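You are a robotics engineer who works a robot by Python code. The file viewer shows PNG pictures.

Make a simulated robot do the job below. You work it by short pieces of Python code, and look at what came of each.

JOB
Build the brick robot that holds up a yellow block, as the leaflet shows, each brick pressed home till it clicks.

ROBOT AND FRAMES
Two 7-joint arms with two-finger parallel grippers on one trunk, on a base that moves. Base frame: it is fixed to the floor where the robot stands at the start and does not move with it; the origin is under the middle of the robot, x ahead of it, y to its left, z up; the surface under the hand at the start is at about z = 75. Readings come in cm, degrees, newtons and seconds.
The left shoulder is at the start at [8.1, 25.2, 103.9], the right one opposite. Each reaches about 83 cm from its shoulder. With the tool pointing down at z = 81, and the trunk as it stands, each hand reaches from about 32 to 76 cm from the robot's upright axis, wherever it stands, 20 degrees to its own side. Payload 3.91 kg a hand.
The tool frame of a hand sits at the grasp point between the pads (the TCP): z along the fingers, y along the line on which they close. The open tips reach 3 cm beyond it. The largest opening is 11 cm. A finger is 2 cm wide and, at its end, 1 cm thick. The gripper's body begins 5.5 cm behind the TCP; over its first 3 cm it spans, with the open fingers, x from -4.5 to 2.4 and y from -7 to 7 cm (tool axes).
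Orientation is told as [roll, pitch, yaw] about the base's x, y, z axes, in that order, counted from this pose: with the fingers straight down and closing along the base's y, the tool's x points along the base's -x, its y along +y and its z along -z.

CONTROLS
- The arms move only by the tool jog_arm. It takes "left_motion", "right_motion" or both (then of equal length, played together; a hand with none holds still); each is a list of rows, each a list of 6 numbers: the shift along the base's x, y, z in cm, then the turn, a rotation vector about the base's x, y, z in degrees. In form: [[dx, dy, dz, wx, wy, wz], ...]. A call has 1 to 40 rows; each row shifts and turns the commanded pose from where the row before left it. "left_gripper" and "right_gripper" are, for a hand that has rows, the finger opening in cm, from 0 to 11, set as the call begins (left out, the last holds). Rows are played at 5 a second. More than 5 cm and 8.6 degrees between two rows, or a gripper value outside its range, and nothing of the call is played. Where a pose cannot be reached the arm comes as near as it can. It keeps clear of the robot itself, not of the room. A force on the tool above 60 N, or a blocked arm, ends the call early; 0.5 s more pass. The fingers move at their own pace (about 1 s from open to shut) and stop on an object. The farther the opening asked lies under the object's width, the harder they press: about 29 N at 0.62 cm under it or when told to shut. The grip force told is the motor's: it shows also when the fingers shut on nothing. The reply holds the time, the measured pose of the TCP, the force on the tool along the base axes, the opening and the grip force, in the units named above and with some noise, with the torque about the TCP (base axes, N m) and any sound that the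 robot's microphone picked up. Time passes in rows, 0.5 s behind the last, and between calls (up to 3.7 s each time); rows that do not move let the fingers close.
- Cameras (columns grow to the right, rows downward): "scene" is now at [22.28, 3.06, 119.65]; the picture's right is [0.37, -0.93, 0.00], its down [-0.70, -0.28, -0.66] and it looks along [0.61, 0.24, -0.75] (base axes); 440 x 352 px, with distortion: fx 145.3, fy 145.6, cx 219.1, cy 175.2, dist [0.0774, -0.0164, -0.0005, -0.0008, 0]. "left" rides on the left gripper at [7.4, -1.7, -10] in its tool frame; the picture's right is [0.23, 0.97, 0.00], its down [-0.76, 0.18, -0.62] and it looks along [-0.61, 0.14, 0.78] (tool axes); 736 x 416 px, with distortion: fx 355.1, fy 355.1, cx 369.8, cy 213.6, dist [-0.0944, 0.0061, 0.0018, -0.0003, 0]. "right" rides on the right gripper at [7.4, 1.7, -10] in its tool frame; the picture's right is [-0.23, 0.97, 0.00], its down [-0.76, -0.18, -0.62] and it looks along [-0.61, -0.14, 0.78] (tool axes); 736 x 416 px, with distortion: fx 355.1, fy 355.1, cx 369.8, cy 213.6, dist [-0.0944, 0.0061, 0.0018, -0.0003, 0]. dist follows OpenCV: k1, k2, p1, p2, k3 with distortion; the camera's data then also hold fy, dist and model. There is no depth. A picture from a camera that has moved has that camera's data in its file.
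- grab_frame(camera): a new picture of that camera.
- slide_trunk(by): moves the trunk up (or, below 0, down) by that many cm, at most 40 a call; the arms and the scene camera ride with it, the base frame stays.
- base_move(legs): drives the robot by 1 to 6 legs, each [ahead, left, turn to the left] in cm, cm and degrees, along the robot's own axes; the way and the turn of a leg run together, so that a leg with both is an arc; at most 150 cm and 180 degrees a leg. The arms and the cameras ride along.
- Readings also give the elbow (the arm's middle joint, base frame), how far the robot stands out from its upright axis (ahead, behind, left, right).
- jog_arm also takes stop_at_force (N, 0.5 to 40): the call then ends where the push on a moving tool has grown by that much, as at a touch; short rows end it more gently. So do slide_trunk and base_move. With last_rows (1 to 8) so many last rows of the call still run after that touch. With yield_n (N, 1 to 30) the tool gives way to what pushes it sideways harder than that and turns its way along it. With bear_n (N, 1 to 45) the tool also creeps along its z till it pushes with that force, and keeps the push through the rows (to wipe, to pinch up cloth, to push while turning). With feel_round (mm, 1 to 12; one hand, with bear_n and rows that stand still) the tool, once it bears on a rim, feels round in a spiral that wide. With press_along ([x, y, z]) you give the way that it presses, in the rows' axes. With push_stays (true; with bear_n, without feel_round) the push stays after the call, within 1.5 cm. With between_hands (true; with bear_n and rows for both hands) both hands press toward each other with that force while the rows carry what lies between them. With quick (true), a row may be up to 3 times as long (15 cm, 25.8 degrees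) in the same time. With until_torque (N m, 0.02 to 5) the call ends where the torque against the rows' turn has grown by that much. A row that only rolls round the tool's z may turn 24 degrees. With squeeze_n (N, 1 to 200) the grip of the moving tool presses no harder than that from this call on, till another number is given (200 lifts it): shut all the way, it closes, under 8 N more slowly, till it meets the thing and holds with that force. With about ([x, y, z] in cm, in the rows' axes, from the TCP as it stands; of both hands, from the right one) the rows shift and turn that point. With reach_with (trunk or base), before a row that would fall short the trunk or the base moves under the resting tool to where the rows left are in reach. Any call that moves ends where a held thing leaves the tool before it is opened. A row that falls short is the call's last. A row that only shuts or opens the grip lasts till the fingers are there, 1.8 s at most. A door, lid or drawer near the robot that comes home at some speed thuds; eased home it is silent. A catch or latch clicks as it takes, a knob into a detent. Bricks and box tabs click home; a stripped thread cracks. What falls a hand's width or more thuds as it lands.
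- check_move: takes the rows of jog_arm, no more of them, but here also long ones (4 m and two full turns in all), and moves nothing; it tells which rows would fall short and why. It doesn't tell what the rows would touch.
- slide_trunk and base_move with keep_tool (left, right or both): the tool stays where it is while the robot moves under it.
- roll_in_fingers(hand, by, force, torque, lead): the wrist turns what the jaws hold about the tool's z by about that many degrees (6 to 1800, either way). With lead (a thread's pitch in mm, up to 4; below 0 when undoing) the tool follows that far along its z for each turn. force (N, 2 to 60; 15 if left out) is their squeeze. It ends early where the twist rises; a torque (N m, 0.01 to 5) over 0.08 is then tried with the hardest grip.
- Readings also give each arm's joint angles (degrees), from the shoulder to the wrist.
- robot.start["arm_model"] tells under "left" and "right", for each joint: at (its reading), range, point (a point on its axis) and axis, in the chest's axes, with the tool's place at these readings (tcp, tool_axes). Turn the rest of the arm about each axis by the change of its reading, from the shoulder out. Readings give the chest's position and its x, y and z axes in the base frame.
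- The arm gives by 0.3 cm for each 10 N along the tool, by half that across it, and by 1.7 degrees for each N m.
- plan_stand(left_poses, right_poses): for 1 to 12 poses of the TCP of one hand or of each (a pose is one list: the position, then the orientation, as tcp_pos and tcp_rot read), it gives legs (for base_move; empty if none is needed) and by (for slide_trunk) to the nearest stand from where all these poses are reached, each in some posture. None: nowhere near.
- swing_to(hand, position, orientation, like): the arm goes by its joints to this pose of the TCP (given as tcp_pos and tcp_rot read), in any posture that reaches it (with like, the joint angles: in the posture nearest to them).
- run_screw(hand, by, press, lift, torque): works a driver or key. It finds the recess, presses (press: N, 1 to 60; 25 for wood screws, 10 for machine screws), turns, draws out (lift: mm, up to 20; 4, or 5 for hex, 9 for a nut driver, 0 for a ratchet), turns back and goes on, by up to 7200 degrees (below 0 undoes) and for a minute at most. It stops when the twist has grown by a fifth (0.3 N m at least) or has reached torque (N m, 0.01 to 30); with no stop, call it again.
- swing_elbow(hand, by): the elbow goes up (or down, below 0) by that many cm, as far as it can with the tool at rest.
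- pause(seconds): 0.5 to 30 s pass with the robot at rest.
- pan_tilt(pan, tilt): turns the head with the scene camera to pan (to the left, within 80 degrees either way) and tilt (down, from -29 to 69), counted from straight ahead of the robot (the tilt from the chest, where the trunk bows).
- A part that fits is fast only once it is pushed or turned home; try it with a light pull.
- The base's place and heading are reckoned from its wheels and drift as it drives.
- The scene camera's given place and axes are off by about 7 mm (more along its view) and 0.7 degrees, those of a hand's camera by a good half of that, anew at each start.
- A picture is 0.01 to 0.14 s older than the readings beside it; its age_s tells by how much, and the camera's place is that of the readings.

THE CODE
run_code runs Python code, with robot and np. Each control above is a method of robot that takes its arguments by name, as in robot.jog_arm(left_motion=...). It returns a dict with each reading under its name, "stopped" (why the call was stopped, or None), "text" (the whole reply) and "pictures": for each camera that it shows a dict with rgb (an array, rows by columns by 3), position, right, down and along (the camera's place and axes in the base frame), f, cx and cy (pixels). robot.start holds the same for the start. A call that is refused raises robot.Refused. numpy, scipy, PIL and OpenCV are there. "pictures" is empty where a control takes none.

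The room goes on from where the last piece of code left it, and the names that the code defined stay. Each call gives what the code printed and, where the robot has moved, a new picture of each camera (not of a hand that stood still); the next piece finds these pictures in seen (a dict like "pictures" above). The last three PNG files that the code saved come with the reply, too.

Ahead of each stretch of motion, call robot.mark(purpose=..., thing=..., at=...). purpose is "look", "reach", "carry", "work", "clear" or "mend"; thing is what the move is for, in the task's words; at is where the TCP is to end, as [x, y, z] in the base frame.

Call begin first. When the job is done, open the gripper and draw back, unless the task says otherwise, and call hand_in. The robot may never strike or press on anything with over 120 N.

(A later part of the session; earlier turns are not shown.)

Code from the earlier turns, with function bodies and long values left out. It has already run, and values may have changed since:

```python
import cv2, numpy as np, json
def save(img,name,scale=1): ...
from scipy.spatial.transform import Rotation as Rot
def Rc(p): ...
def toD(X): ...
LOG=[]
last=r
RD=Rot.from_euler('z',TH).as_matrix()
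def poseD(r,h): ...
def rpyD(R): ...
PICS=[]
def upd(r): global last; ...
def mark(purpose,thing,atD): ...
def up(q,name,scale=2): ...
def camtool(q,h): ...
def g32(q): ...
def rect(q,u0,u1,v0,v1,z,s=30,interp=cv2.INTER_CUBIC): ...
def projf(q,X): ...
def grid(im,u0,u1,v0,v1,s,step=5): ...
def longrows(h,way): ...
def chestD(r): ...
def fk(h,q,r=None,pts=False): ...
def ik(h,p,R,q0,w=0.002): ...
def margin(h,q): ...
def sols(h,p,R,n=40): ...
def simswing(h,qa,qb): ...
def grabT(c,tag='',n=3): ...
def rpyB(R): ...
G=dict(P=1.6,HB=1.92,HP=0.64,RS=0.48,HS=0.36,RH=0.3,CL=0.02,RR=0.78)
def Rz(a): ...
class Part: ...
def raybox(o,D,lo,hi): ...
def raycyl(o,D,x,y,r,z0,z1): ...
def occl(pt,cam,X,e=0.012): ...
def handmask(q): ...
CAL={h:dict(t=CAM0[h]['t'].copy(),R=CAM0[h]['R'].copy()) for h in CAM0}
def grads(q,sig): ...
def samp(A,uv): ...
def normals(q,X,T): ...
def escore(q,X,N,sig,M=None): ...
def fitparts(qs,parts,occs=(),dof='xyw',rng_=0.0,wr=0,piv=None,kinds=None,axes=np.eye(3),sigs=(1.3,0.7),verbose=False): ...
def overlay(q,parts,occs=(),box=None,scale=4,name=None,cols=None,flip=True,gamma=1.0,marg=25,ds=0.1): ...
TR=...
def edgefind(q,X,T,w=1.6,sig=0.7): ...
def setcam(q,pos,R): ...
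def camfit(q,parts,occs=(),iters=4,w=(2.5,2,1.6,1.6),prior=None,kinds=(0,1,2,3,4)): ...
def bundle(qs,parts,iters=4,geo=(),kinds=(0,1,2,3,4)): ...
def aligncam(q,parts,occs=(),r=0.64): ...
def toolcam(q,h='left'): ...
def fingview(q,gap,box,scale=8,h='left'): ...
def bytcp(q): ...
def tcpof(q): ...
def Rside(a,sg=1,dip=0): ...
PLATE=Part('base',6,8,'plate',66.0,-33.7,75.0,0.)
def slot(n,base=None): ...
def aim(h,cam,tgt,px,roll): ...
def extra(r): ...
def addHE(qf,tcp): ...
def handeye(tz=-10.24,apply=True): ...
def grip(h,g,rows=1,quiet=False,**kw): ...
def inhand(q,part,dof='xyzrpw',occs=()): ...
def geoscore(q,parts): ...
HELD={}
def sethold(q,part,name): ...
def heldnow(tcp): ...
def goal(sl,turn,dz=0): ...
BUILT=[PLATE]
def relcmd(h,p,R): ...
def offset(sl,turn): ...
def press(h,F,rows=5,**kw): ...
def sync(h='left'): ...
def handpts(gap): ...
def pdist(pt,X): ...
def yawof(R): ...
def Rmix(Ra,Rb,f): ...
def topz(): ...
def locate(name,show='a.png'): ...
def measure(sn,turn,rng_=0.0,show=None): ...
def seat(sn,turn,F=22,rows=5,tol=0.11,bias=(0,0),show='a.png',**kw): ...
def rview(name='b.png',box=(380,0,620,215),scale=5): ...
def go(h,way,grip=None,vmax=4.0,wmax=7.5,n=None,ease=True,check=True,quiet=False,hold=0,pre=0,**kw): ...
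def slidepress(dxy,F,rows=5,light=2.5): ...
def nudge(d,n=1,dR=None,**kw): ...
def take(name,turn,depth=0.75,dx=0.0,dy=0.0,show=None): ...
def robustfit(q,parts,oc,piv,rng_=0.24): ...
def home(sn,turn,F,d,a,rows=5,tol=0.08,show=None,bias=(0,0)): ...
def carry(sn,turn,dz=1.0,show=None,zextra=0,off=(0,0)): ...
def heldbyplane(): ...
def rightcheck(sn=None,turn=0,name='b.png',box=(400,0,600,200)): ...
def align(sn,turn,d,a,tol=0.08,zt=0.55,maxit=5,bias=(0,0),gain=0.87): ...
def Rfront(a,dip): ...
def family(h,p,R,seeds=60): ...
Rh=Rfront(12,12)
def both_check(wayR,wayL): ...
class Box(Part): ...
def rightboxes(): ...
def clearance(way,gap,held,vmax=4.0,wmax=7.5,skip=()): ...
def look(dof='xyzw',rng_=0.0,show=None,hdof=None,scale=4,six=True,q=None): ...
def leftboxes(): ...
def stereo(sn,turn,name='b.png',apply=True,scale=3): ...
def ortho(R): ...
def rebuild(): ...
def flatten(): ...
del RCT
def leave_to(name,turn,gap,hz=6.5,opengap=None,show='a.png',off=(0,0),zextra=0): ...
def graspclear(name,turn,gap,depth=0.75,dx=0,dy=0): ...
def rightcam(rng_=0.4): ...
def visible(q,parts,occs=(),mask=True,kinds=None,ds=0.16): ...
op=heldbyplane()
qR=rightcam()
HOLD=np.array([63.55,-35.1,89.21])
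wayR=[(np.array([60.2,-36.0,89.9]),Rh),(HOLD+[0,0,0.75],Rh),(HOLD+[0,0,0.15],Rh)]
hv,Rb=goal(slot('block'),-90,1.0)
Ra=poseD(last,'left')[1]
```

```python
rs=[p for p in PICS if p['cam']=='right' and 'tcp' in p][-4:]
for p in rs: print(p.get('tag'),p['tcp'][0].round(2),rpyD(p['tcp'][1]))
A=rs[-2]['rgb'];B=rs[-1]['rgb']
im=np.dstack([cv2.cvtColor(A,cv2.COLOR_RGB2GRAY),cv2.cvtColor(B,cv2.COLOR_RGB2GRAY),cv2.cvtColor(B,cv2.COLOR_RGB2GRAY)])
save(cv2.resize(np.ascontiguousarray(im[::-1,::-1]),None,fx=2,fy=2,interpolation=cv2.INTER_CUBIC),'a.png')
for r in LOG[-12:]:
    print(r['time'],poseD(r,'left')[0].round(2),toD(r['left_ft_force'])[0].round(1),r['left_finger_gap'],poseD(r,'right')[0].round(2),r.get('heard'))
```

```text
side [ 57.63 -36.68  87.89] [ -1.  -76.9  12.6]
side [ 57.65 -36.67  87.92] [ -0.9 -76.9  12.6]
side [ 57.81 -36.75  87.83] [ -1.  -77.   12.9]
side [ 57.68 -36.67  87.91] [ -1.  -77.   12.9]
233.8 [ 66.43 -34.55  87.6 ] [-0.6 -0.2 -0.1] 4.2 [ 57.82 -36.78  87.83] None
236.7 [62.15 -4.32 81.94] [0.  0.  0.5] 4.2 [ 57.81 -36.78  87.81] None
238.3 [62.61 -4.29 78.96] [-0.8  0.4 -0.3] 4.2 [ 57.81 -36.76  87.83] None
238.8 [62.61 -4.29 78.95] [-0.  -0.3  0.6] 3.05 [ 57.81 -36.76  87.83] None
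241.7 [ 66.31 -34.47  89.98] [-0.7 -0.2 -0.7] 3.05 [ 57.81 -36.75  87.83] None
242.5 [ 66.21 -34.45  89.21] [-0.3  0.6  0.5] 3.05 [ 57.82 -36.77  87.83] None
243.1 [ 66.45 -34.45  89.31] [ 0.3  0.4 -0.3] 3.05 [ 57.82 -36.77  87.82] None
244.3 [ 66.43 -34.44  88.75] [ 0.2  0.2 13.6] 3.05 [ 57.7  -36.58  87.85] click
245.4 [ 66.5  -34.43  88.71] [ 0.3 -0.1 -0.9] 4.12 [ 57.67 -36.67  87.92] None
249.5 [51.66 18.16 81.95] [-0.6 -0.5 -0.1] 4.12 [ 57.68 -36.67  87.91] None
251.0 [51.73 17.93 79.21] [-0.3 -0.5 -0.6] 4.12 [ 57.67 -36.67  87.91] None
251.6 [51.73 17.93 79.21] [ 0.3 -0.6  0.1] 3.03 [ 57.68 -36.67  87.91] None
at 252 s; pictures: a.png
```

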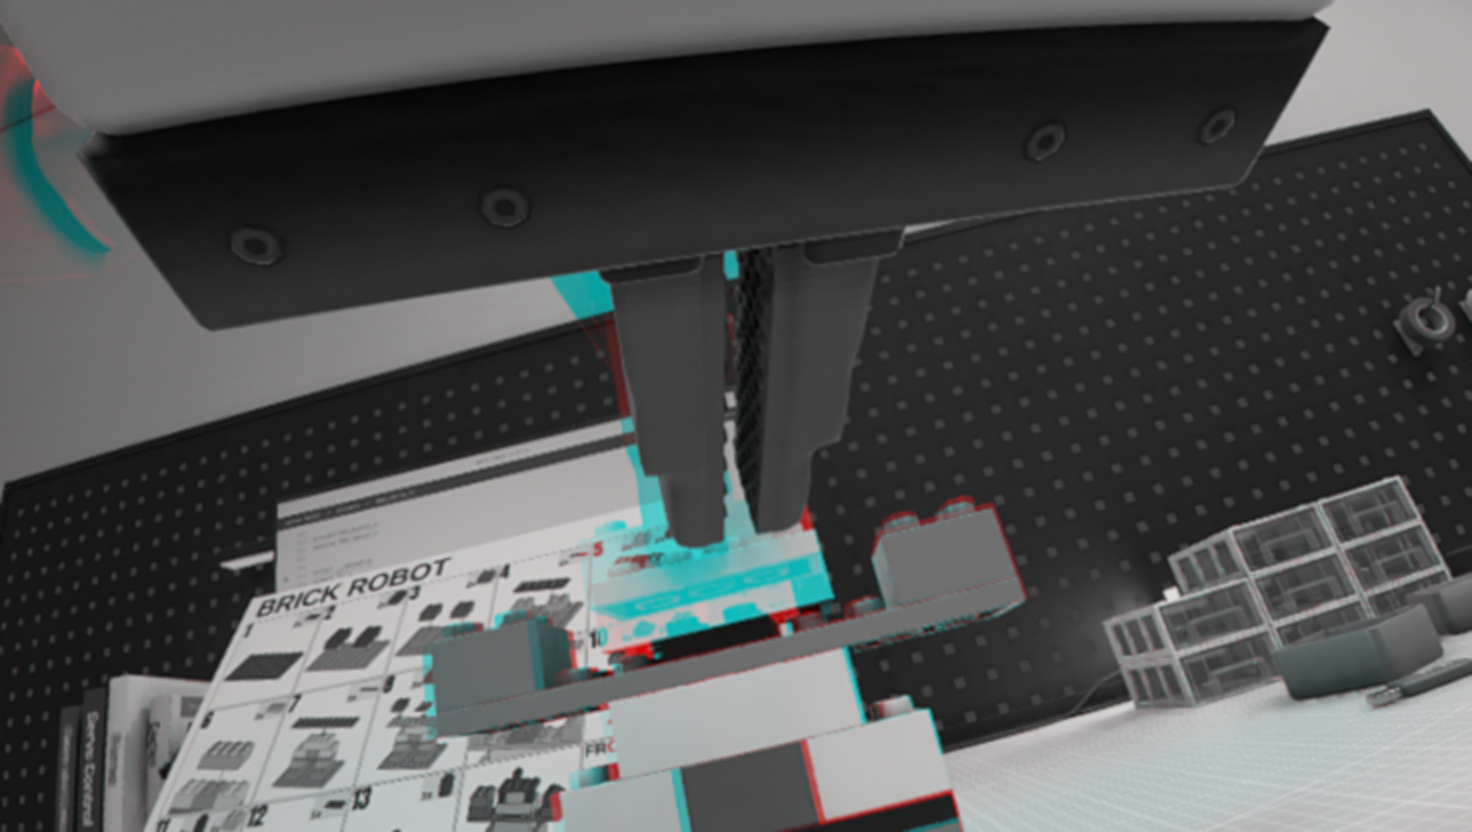

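```python
def modelin(q,parts,oc=()):
    cq=[p.copy() for p in parts];piv=cq[-1].c.copy()
    s=fitparts(q,cq,oc,'xyw',sigs=(3.0,2.0,1.3,0.7),piv=piv,rng_=0.5);return cq,s
# camera pose from the picture before the jaw press
qA=bytcp(rs[-2]);old=[p.copy() for p in BUILT[:-1]]
for p in old: p.c=p.c
s=fitparts(qA,old,[],'xyz',sigs=(3,2,1.3),piv=old[-1].c.copy());s=fitparts(qA,old,[],'xyzrpw',sigs=(1.0,0.7),piv=old[-1].c.copy())
Rm=ortho(old[0].R@BUILT[0].R.T);t=old[0].c-Rm@BUILT[0].c
camp,camR=Rm.T@(qA['position']-t),Rm.T@Rc(qA);print(s,Rot.from_matrix(Rm).as_euler('xyz',degrees=True),old[-1].c-BUILT[-2].c)
qB=dict(bytcp(rs[-1]));setcam(qB,camp,camR)
cq,s=modelin(qB,BUILT);print(s,cq[0].c-BUILT[0].c,cq[0].yaw-BUILT[0].yaw)
overlay(qB,cq,name='a.png',scale=3,ds=0.2)
```

```text
(np.float64(9.921313125219095), 954) [0.4  0.15 0.65] [-0.02 -0.06  0.32]
(np.float64(9.939701167038994), 1045) [ 0.48 -0.09  0.  ] 1.8719247527910667
at 252 s; pictures: a.png
```

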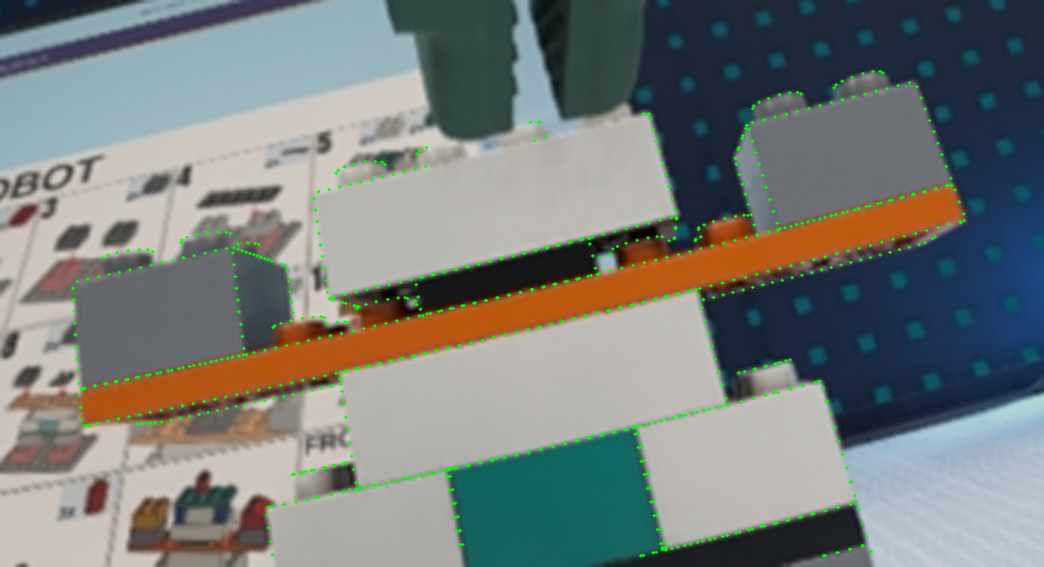

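```python
PLATE.c=PLATE.c+[0.38,-0.04,0];PLATE.R=Rz(PLATE.yaw+1.87);flatten();print(PLATE.c,PLATE.yaw)
HOLD=np.array([63.95,-35.15,89.21])
wayR=[(np.array([60.4,-36.0,89.9]),Rh),(HOLD+[0,0,0.75],Rh)]
sync('right');mark('reach','jaw (hold the model down)',HOLD)
go('right',wayR,vmax=2.2)
r=go('right',[(HOLD+[0,0,0.1],Rh)],vmax=0.35,ease=False,stop_at_force=4)
q=grabT('right','hold');up(q,'a.png')
```

```text
[ 66.9  -34.51  74.94] 1.496136231589304
t=252.8 right at [ 64.02 -35.    89.77] rpy [ -0.6 -77.7  12.1] err [ 0.07  0.15 -0.19] F(D)[-0.02  0.76  0.2 ] gap 0.52 grip 0.1 elbow z 91.7
t=253.6 right at [ 64.12 -35.04  89.25] rpy [ -0.5 -77.7  12.1] err [ 0.17  0.11 -0.06] F(D)[ 0.13 -0.48  1.1 ] gap 0.52 grip 0.1 elbow z 91.56
at 254 s; pictures: scene, right, a.png
```

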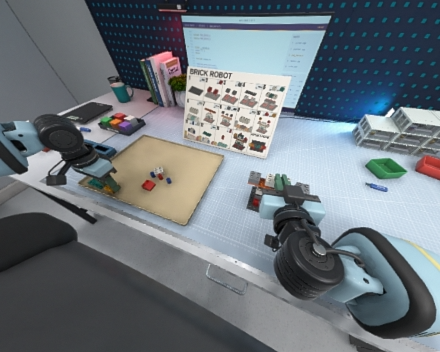

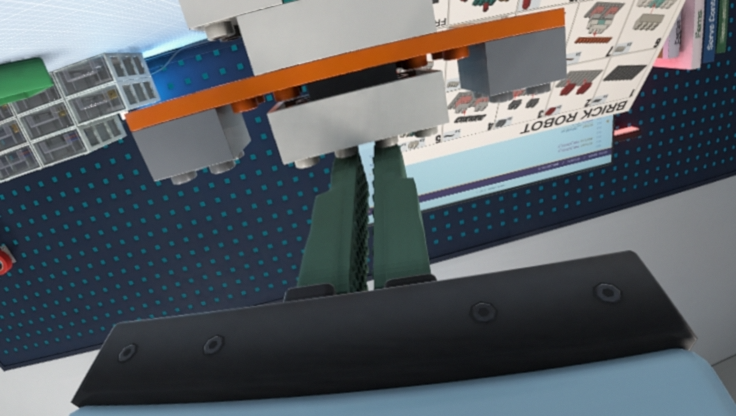

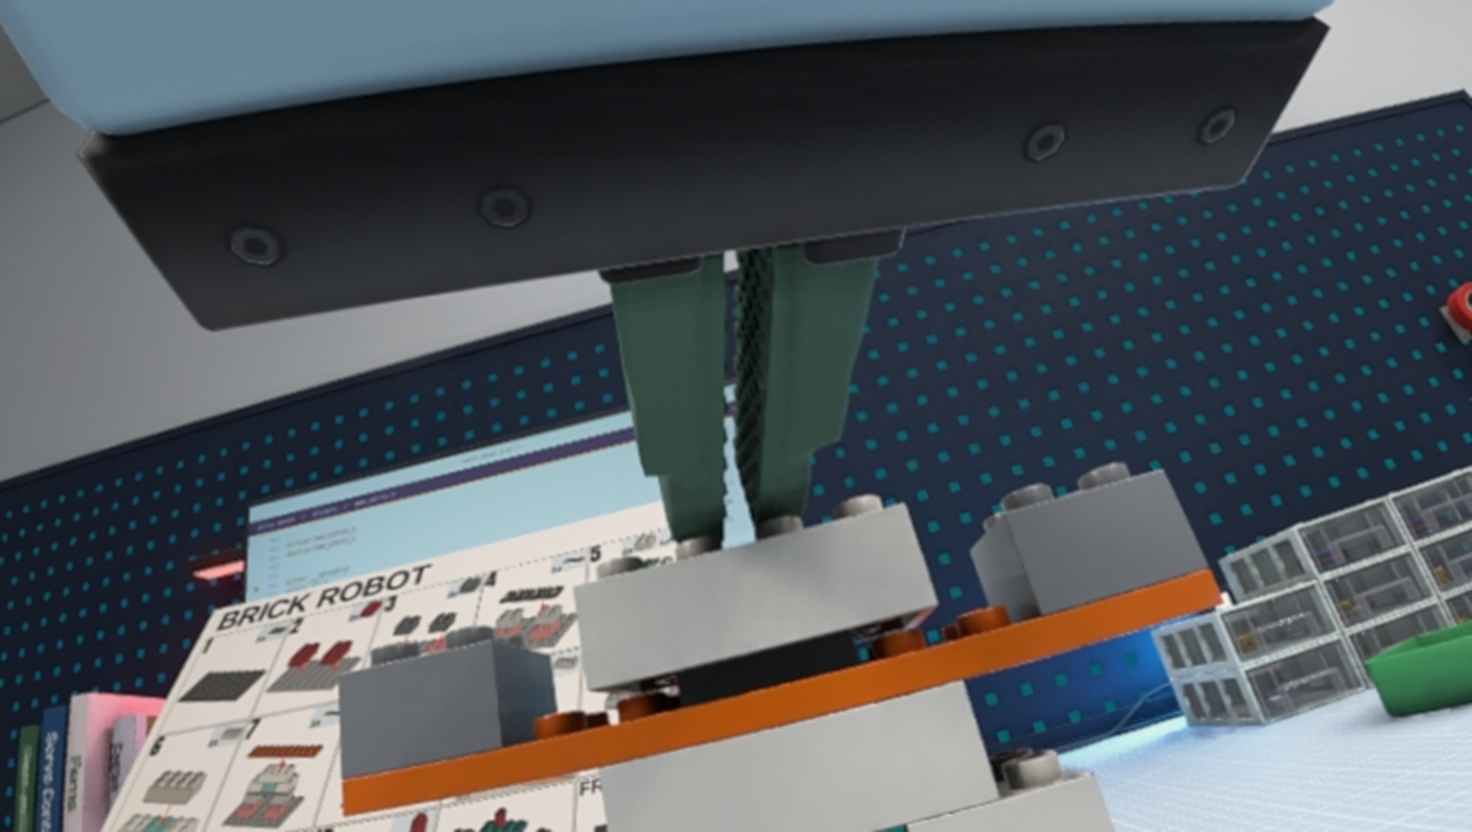

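```python
mark('work','jaw (hold the model down)',HOLD)
r=upd(robot.jog_arm(right_motion=[[0.]*6]*5,bear_n=13,press_along=[0,0,-1],push_stays=True));extra(r)
print(poseD(r,'right')[0],toD(r['right_ft_force'])[0],r['stopped'])
sync('right')
assert r['right_ft_force'][2]>9
d,a=carry('block',-90,dz=1.0,show='a.png')
o0=HELD['o'].copy()
d,a=stereo('block',-90)
```

```text
[ 64.08 -35.21  89.07] [-0.19 -1.   14.5 ] None
clear [ 1.7  3.2  5.3  5.8  6.1  7.2  8.4  9.6 10.7 11.9 12.6  9.9  7.3  4.2  2.2  1.9  0.6]
t=259.4 left at [ 66.62 -28.05  91.19] rpy [  0.2   0.1 -88.7] err [ 0.03  0.02 -0.26] F(D)[0.71 1.22 0.3 ] gap 3.03 grip 29.4 elbow z 105.31
  model [ 66.96 -34.45  74.91] top moved [ 0.06  0.06 -0.03] rpy [-0.02  0.    1.58] 6-4 [0.   0.01 0.01] score 8.2 947 | right F [ 0.67 -0.49 13.6 ]
  brick - slot: [-0.02 -0.03  0.77] turn [ 0.22  0.01 -0.34]
  right cam: mount [ 7.77  1.97 -9.97] score 9.5 881
  stereo: along the left view by -0.231 -> shift [-0.03  0.12  0.2 ] score 8.3 120 rest [ 0.   -0.01  0.  ]
  brick - slot: [-0.06  0.09  0.96] turn [ 0.22  0.01 -0.34]
at 259 s; pictures: scene, left, a.png, b.png
```

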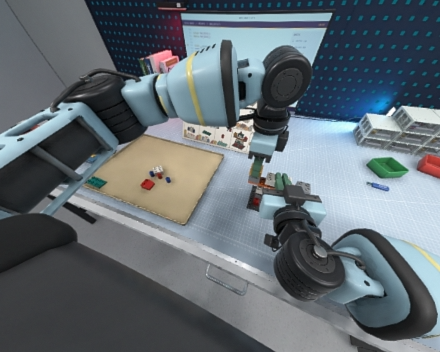

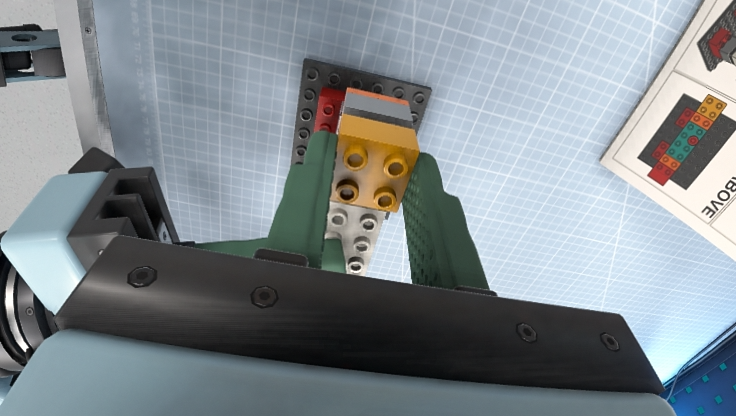

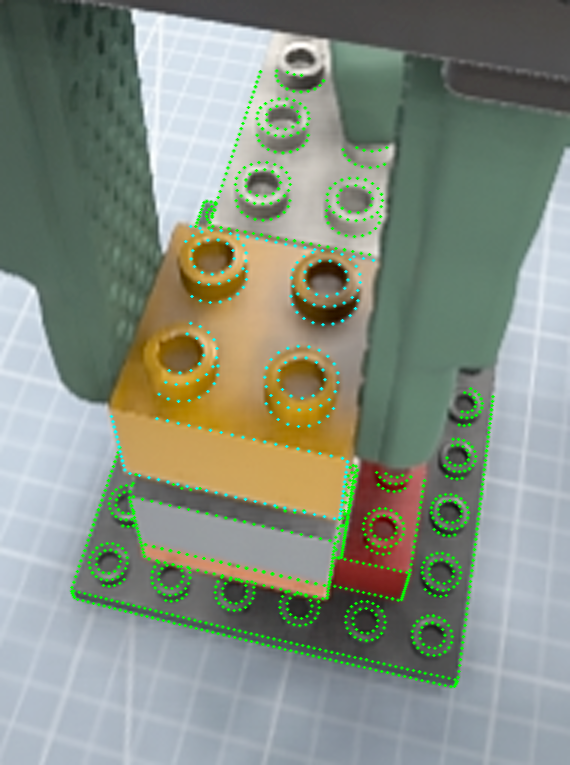

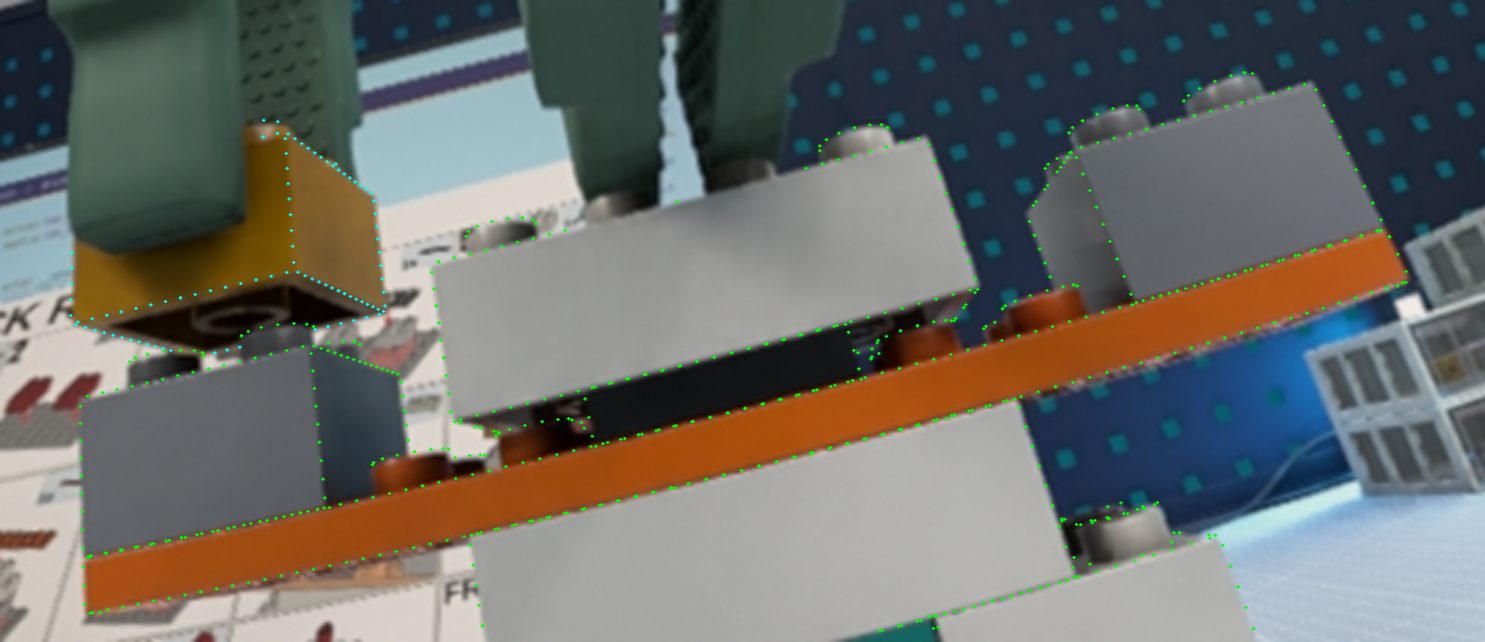

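```python
h,d,a=home('block',-90,13.5,d,a,rows=5,tol=0.06,show='a.png')
print(h)
qR=rightcam();overlay(qR,BUILT+[slot('block')],leftboxes(),name='b.png',scale=3,ds=0.2)
```

```text
model [ 66.91 -34.6   74.95] top moved [-0.04 -0.14  0.03] rpy [-0.07  0.08  1.58] 6-4 [0.   0.01 0.01] score 8.5 896 | right F [ 0.67  0.59 12.8 ]
  brick - slot: [0.02 0.05 0.56] turn [ 0.27  0.02 -0.29]
   asked [ 0.05 -0.08 -0.41] [0. 0. 0.] got [ 0.08 -0.04 -0.4 ]
  model [ 66.96 -34.55  74.95] top moved [0.04 0.04 0.01] rpy [-0.03  0.01  1.57] 6-4 [0. 0. 0.] score 8.3 915 | right F [-0.49 -0.67 12.5 ]
  brick - slot: [-0.05  0.05  0.6 ] turn [ 0.23 -0.   -0.19]
   asked [-0.02 -0.05  0.  ] [0. 0. 0.] got [-0.08 -0.01  0.04]
  model [ 67.   -34.58  74.97] top moved [ 0.06 -0.03  0.02] rpy [-0.04  0.12  1.58] 6-4 [ 0.01  0.   -0.  ] score 8.3 901 | right F [ 0.43 -0.28 13.  ]
  brick - slot: [ 0.02 -0.01  0.64] turn [ 0.24 -0.01 -0.22]
   asked [ 0.05 -0.04  0.  ] [0. 0. 0.] got [ 0.07 -0.06  0.03]
t=262.2 press 13.5: moved [-0.09  0.12 -0.63] at [ 66.68 -28.15  90.29] rpy [  0.2   0.1 -88.7] F(D)[-3.02  2.94 12.5 ] mean [-2.27, 1.07, 8.16] T(D)[0.05 0.1  0.04] gap 3.03 stop=None
  >> heard: click
  model [ 66.92 -34.51  74.92] top moved [-0.09  0.07 -0.05] rpy [-0.05  0.1   1.47] 6-4 [0.   0.01 0.01] score 8.2 910 | right F [ 1.8  -1.16 13.3 ]
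  brick - slot: [0.01 0.04 0.06] turn [ 0.26 -0.09 -0.1 ]
click
  right cam: mount [  7.76   1.92 -10.01] score 9.5 836
at 262 s; pictures: scene, left, a.png, b.png
```

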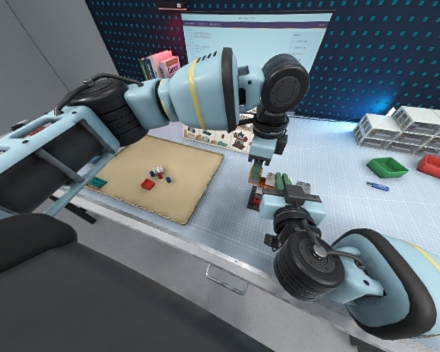

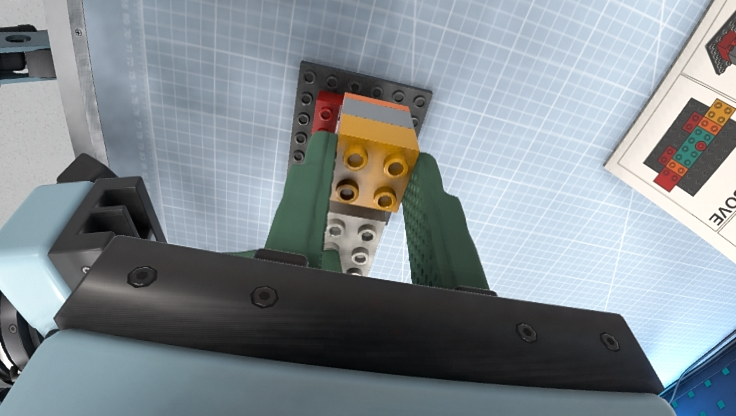

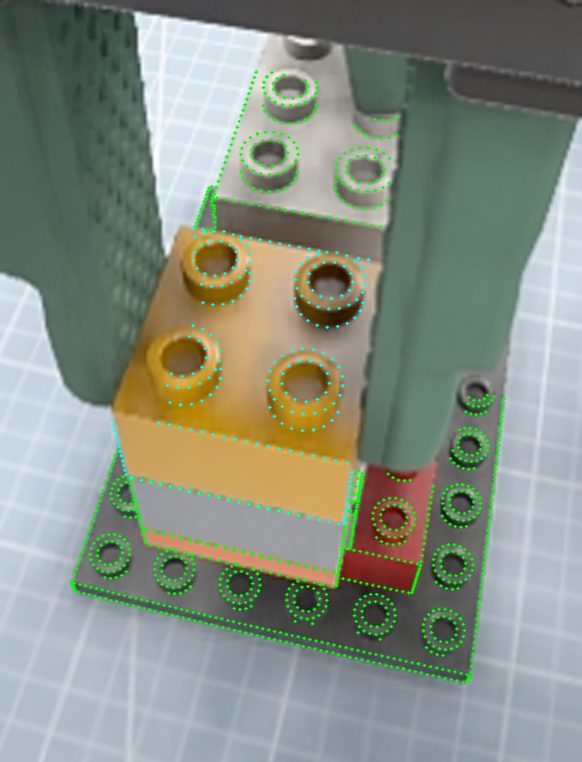

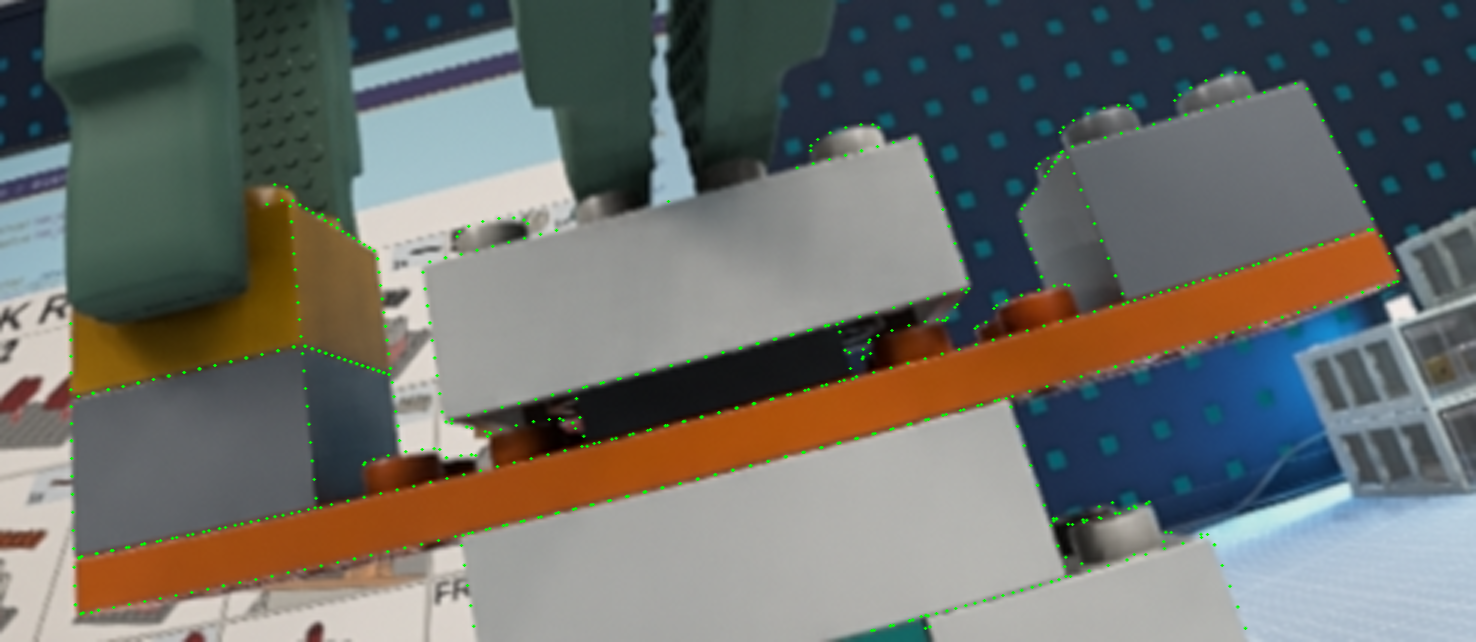

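```python
BUILT.append(slot('block'));flatten()
print(graspclear('slope',-90,4.1,0.35))
s=leave_to('slope',-90,4.1,hz=6.5)
print(toD(last['right_ft_force'])[0])
```

```text
{'blueA': np.float64(1.03), 'redR': np.float64(0.95), 'slope': np.float64(0.55)}
clear [ 0.5  1.2  1.7  3.5  7.3 10.7 14.  10.5  7.1  4.9  3.4  2.2  1.3]
t=266.8 left at [57.05  7.32 82.  ] rpy [  0.4  -0.1 -88.3] err [-0.01  0.05  0.1 ] F(D)[-0.48  0.95 -0.2 ] gap 4.13 grip 0.0 elbow z 102.36
  tray shift [ 0.16 -0.05 -0.06] score 8.6; slope own shift [ 0. -0.  0.] 0.1 score 6.9 n 203 -> [57.33  7.23 75.34] 1.9
[-0.65  0.8  13.1 ]
at 267 s; pictures: scene, left, a.png
```

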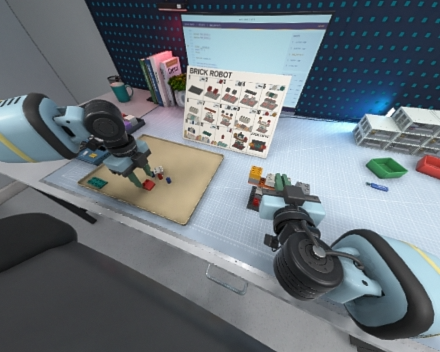

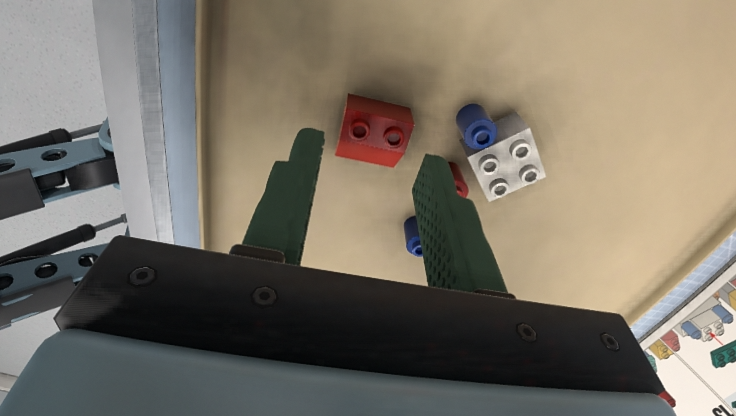

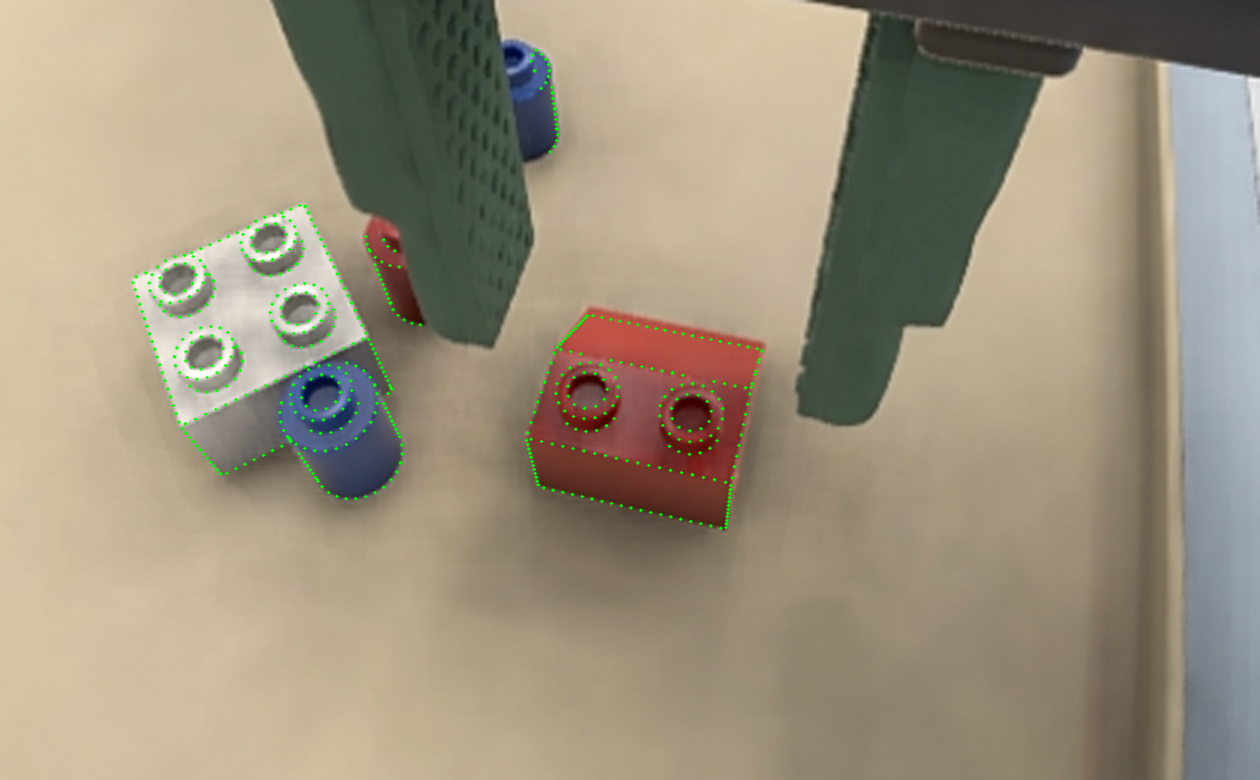

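```python
q=bytcp([p for p in PICS if p['cam']=='left'][-1])
for hl in(0.4,0.5,0.55,0.6,0.65,0.7,0.8):
    G['HL']=hl;pt=TR['slope'];X,T,K=pt.edges((q['position']-pt.c)@pt.R);m=(np.abs(X[:,2]-hl)<1e-6)&(K==0)
    Xw=X[m]@pt.R.T+pt.c;print(hl,round(escore(q,Xw,normals(q,Xw,T[m]@pt.R.T),0.7),2))
G['HL']=0.62
take('slope',-90,depth=0.45,show='a.png')
op=heldbyplane()
```

```text
0.4 1.37
0.5 3.6
0.55 6.47
0.6 9.3
0.65 11.11
0.7 11.5
0.8 7.6
t=268.4 left at [57.14  7.21 78.56] rpy [  0.3  -0.1 -88.1] err [-0.08 -0.02 -0.23] F(D)[0.17 1.23 0.7 ] gap 4.13 grip 0.1 elbow z 101.7
t=269.0 left grip-> gap 3.08 force 29.2 at [57.41  7.15 78.71] rpy [ -0.2  -0.2 -88.2] F(D)[ 0.26  0.11 -0.3 ] stop=None
  held slope o [0.07 0.11 3.33] dz fit 0.04 rel [-89.93   0.2   -0.2 ] score 6.6
floor z 75.28 75.279 own 75.379 (np.float64(9.054297222921079), 373) o by plane [0.01 0.13 3.43] now [0.07 0.11 3.33]
at 269 s; pictures: scene, left, a.png
```

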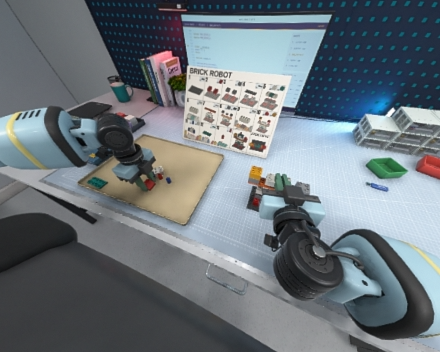

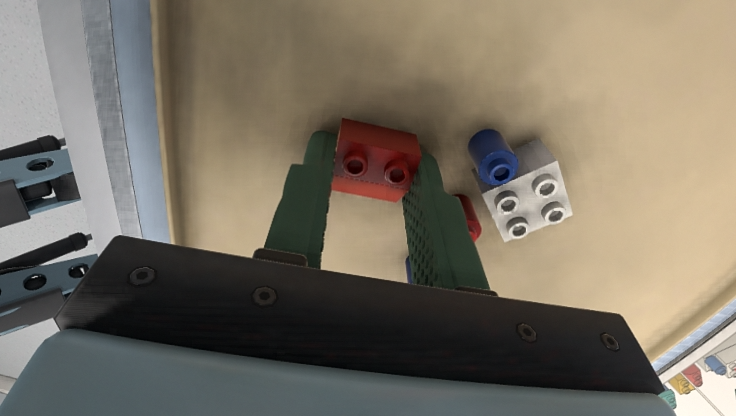

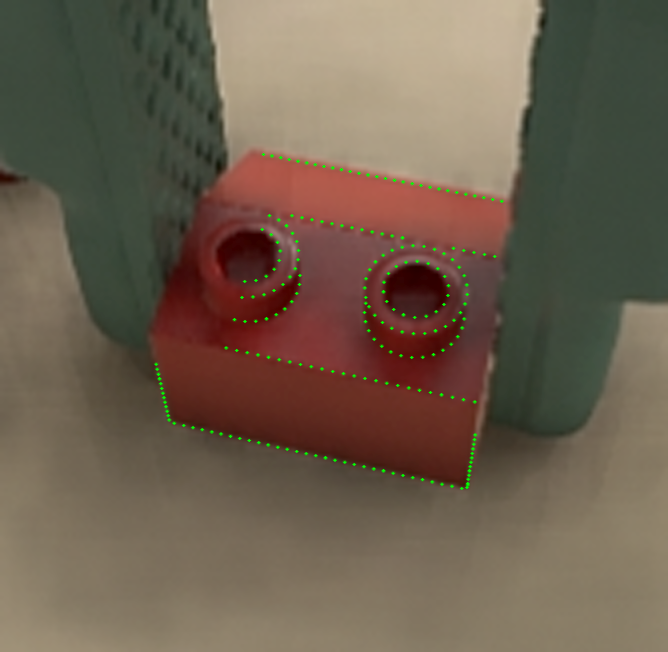

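```python
G['HL']=0.66
HELD['o']=(HELD['o']+op)/2
d,a=carry('claw',0,dz=1.0,show='a.png',zextra=2.6)
o0=HELD['o'].copy()
d,a=stereo('claw',0)
```

```text
clear [ 1.2  1.6  3.4  5.2  7.1  8.8 10.8 13.5 12.1  8.6  5.7  4.3  3.7  2.3  2.2  2.2  1.9  2.   0.6]
t=273.2 left at [ 66.87 -40.85  90.93] rpy [  0.   -0.2 -88. ] err [-0.13  0.08  0.12] F(D)[0.67 0.59 0.1 ] gap 3.08 grip 29.0 elbow z 107.5
  model [ 66.98 -34.52  75.  ] top moved [0.05 0.01 0.08] rpy [-0.11  0.15  1.71] 6-4 [-0.02  0.02  0.02] score 9.2 252 | right F [ 1.15 -0.9  13.7 ]
  brick - slot: [-0.22  0.08  1.01] turn [ 0.12 -0.35  0.23]
  right cam: mount [ 7.66  1.82 -9.95] score 9.3 988
  stereo: along the left view by -0.057 -> shift [-0.01  0.03  0.05] score 8.5 121 rest [ 0. -0.  0.]
  brick - slot: [-0.23  0.11  1.06] turn [ 0.12 -0.35  0.23]
at 273 s; pictures: scene, left, a.png, b.png
```

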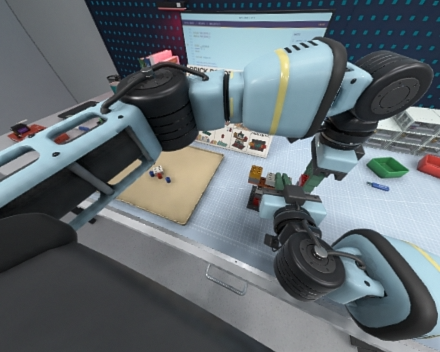

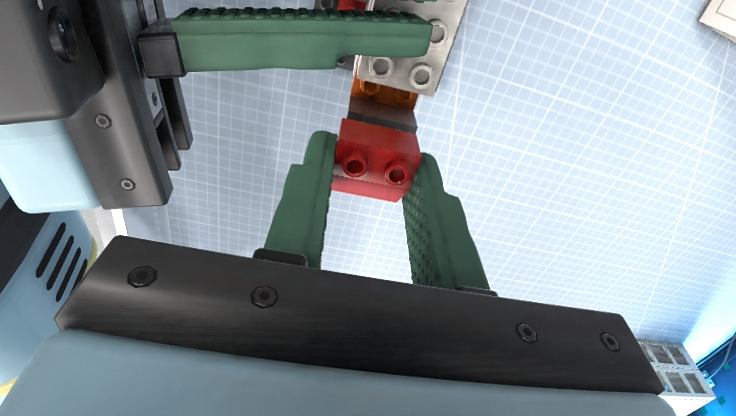

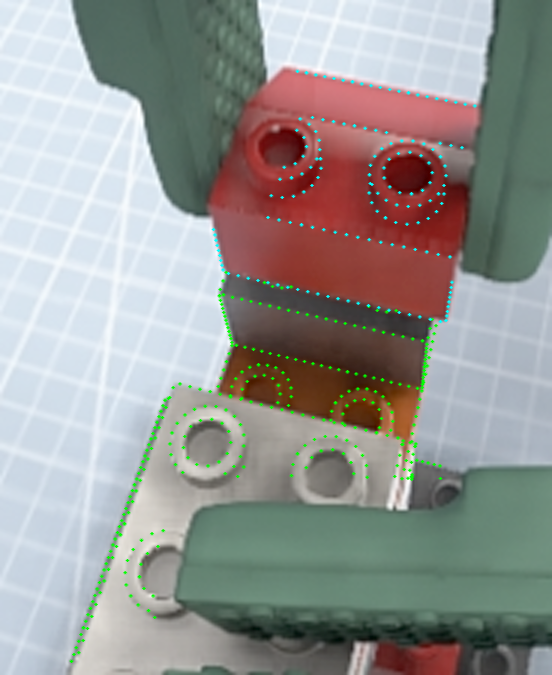

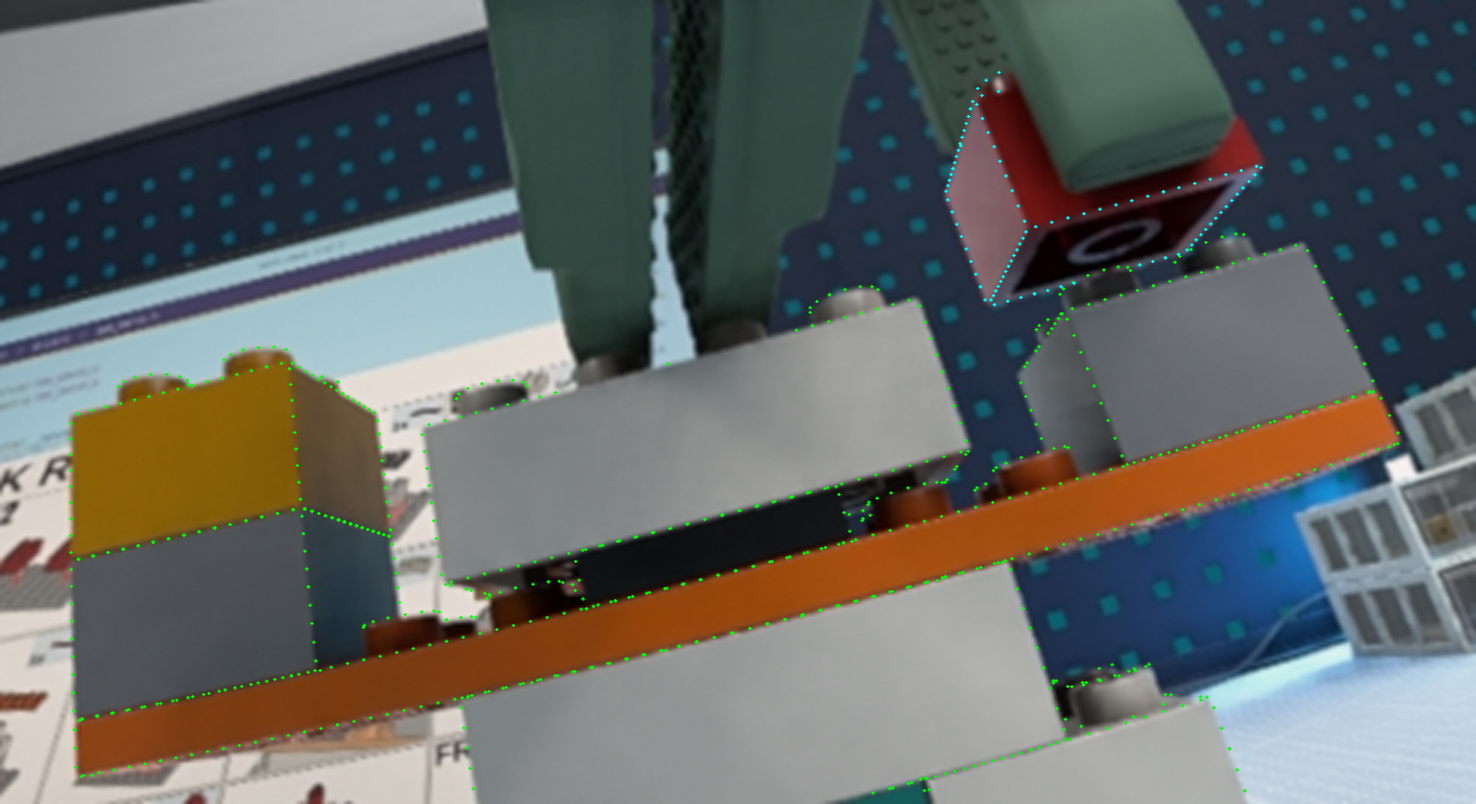

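```python
print(robot.check_move(left_motion=[list(RD@[0.2,-0.1,-1.0])+[0,0,0],[0,0,-0.8,0,0,0]])['text'])
d,a=align('claw',0,d,a,tol=0.06)
qR=rightcam();x=heldnow(poseD(last,'left'));s=fitparts(qR,[x],BUILT+leftboxes(),'xyz',sigs=(1.0,0.7));print('right cam says',x.c-slot('claw').c,s)
```

```text
every row is in reach
  model [ 67.12 -34.64  74.85] top moved [ 0.17 -0.12 -0.15] rpy [-0.09  0.14  1.4 ] 6-4 [ 0.01 -0.   -0.03] score 9.5 267 | right F [-0.39 -1.24 11.9 ]
  brick - slot: [-0.04 -0.03  0.53] turn [ 0.   -0.34  0.01]
   asked [ 0.2  -0.1  -0.51] [0. 0. 0.] got [ 0.19 -0.14 -0.53]
  right cam: mount [ 7.78  1.76 -9.8 ] score 9.4 965
right cam says [-0.11 -0.03  0.49] (np.float64(8.251483102500961), 101)
at 274 s; pictures: scene, left
```

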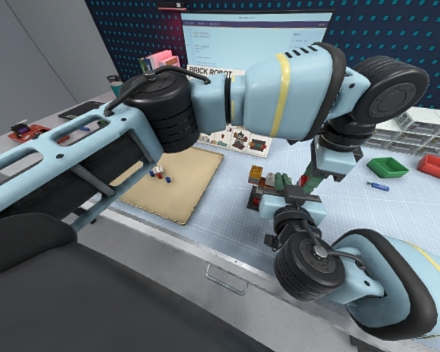

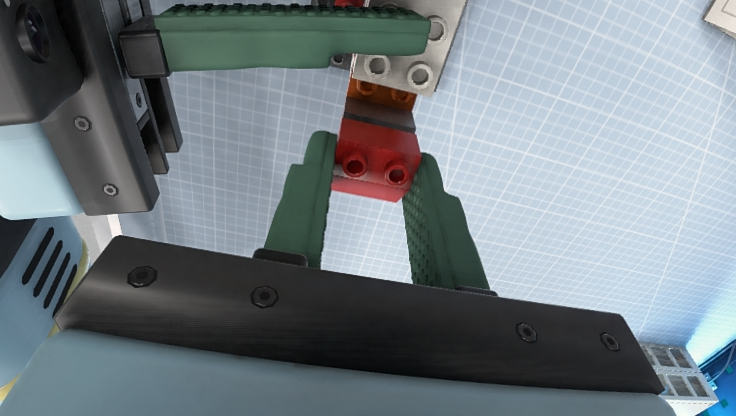

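```python
qL=bytcp([p for p in PICS if p['cam']=='left'][-1]);hb=heldnow(qL['tcp'])
hr=[p for p in BUILT if p.name=='handR'][0].copy();c0=hr.c.copy()
s=fitparts(qL,[hr],[p for p in BUILT if p.name!='handR']+[hb]+rightboxes(),'xy');print(hr.c-c0,s)
x=hb.copy();s=fitparts(qL,[x],BUILT,'xyw');print(x.c-hb.c,s,'rel',x.c-hr.c-[0,0,1.92])
overlay(qL,[hr,x],[p for p in BUILT if p.name!='handR']+rightboxes(),name='a.png',scale=7,marg=12,gamma=0.8,cols=[(0,255,0),(0,255,255)],ds=0.2)
```

```text
[ 0.01 -0.02  0.  ] (np.float64(10.118186775102592), 70)
[-0.  0.  0.] (np.float64(8.595608861338361), 135) rel [-0.05  0.    0.53]
at 274 s; pictures: a.png
```

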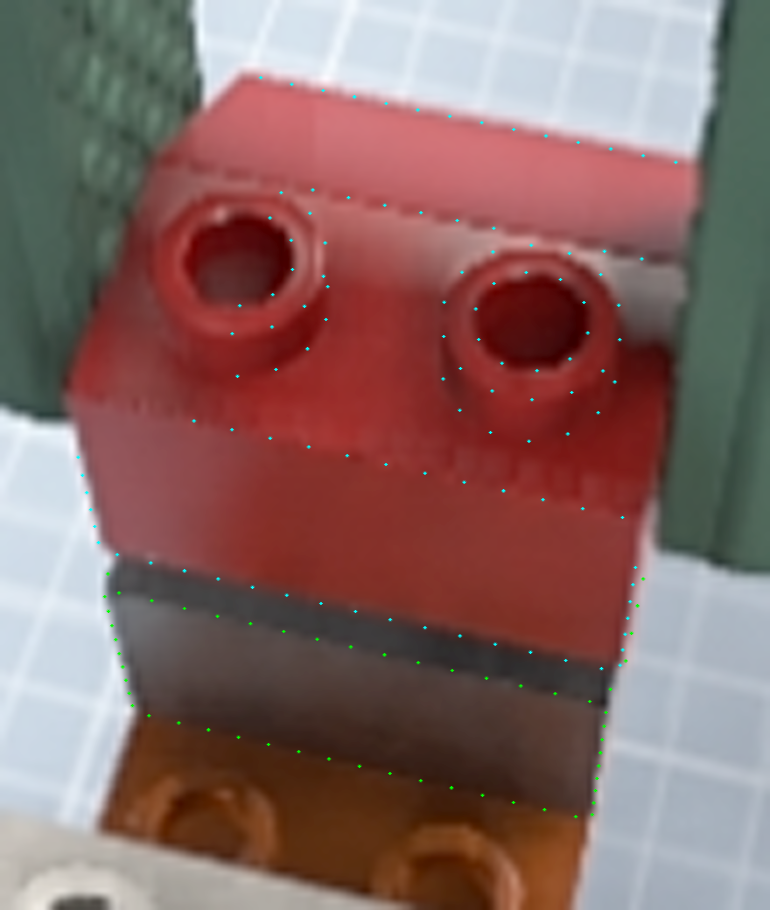

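```python
r=nudge([0.06,0.02,0.0],n=1,stop_at_force=6)
d,a=measure('claw',0)
if np.hypot(d[0],d[1])<0.066:
    mark('work',HELD['label']+' (press home)',goal(slot('claw'),0)[0])
    r=press('left',13.5,5);HELD['F']=13.5
    d,a=measure('claw',0,show='a.png');print(r.get('heard'))
    qR=rightcam();overlay(qR,BUILT+[slot('claw')],leftboxes(),name='b.png',scale=3,ds=0.2)
```

```text
model [ 67.14 -34.64  74.87] top moved [0.   0.   0.03] rpy [-0.08  0.06  1.36] 6-4 [ 0.01 -0.   -0.02] score 9.8 269 | right F [ 0.18 -1.15 12.3 ]
  brick - slot: [-0.01 -0.01  0.52] turn [-0.01 -0.26 -0.09]
t=275.7 press 13.5: moved [-0.08  0.14 -0.4 ] at [ 67.1  -40.95  89.86] rpy [  0.   -0.4 -88.2] F(D)[-1.24 -0.14 13.5 ] mean [-0.43, -0.58, 8.27] T(D)[ 0.08  0.06 -0.03] gap 3.08 stop=None
  >> heard: click
  model [ 67.05 -34.54  74.92] top moved [-0.14  0.1   0.04] rpy [-0.14 -0.05  1.59] 6-4 [ 0.   -0.01 -0.03] score 8.9 225 | right F [ 1.   -0.73 13.2 ]
  brick - slot: [-0.01  0.03  0.07] turn [-0.05 -0.16 -0.26]
click
  right cam: mount [ 7.76  1.87 -9.92] score 9.2 963
at 276 s; pictures: scene, left, a.png, b.png
```

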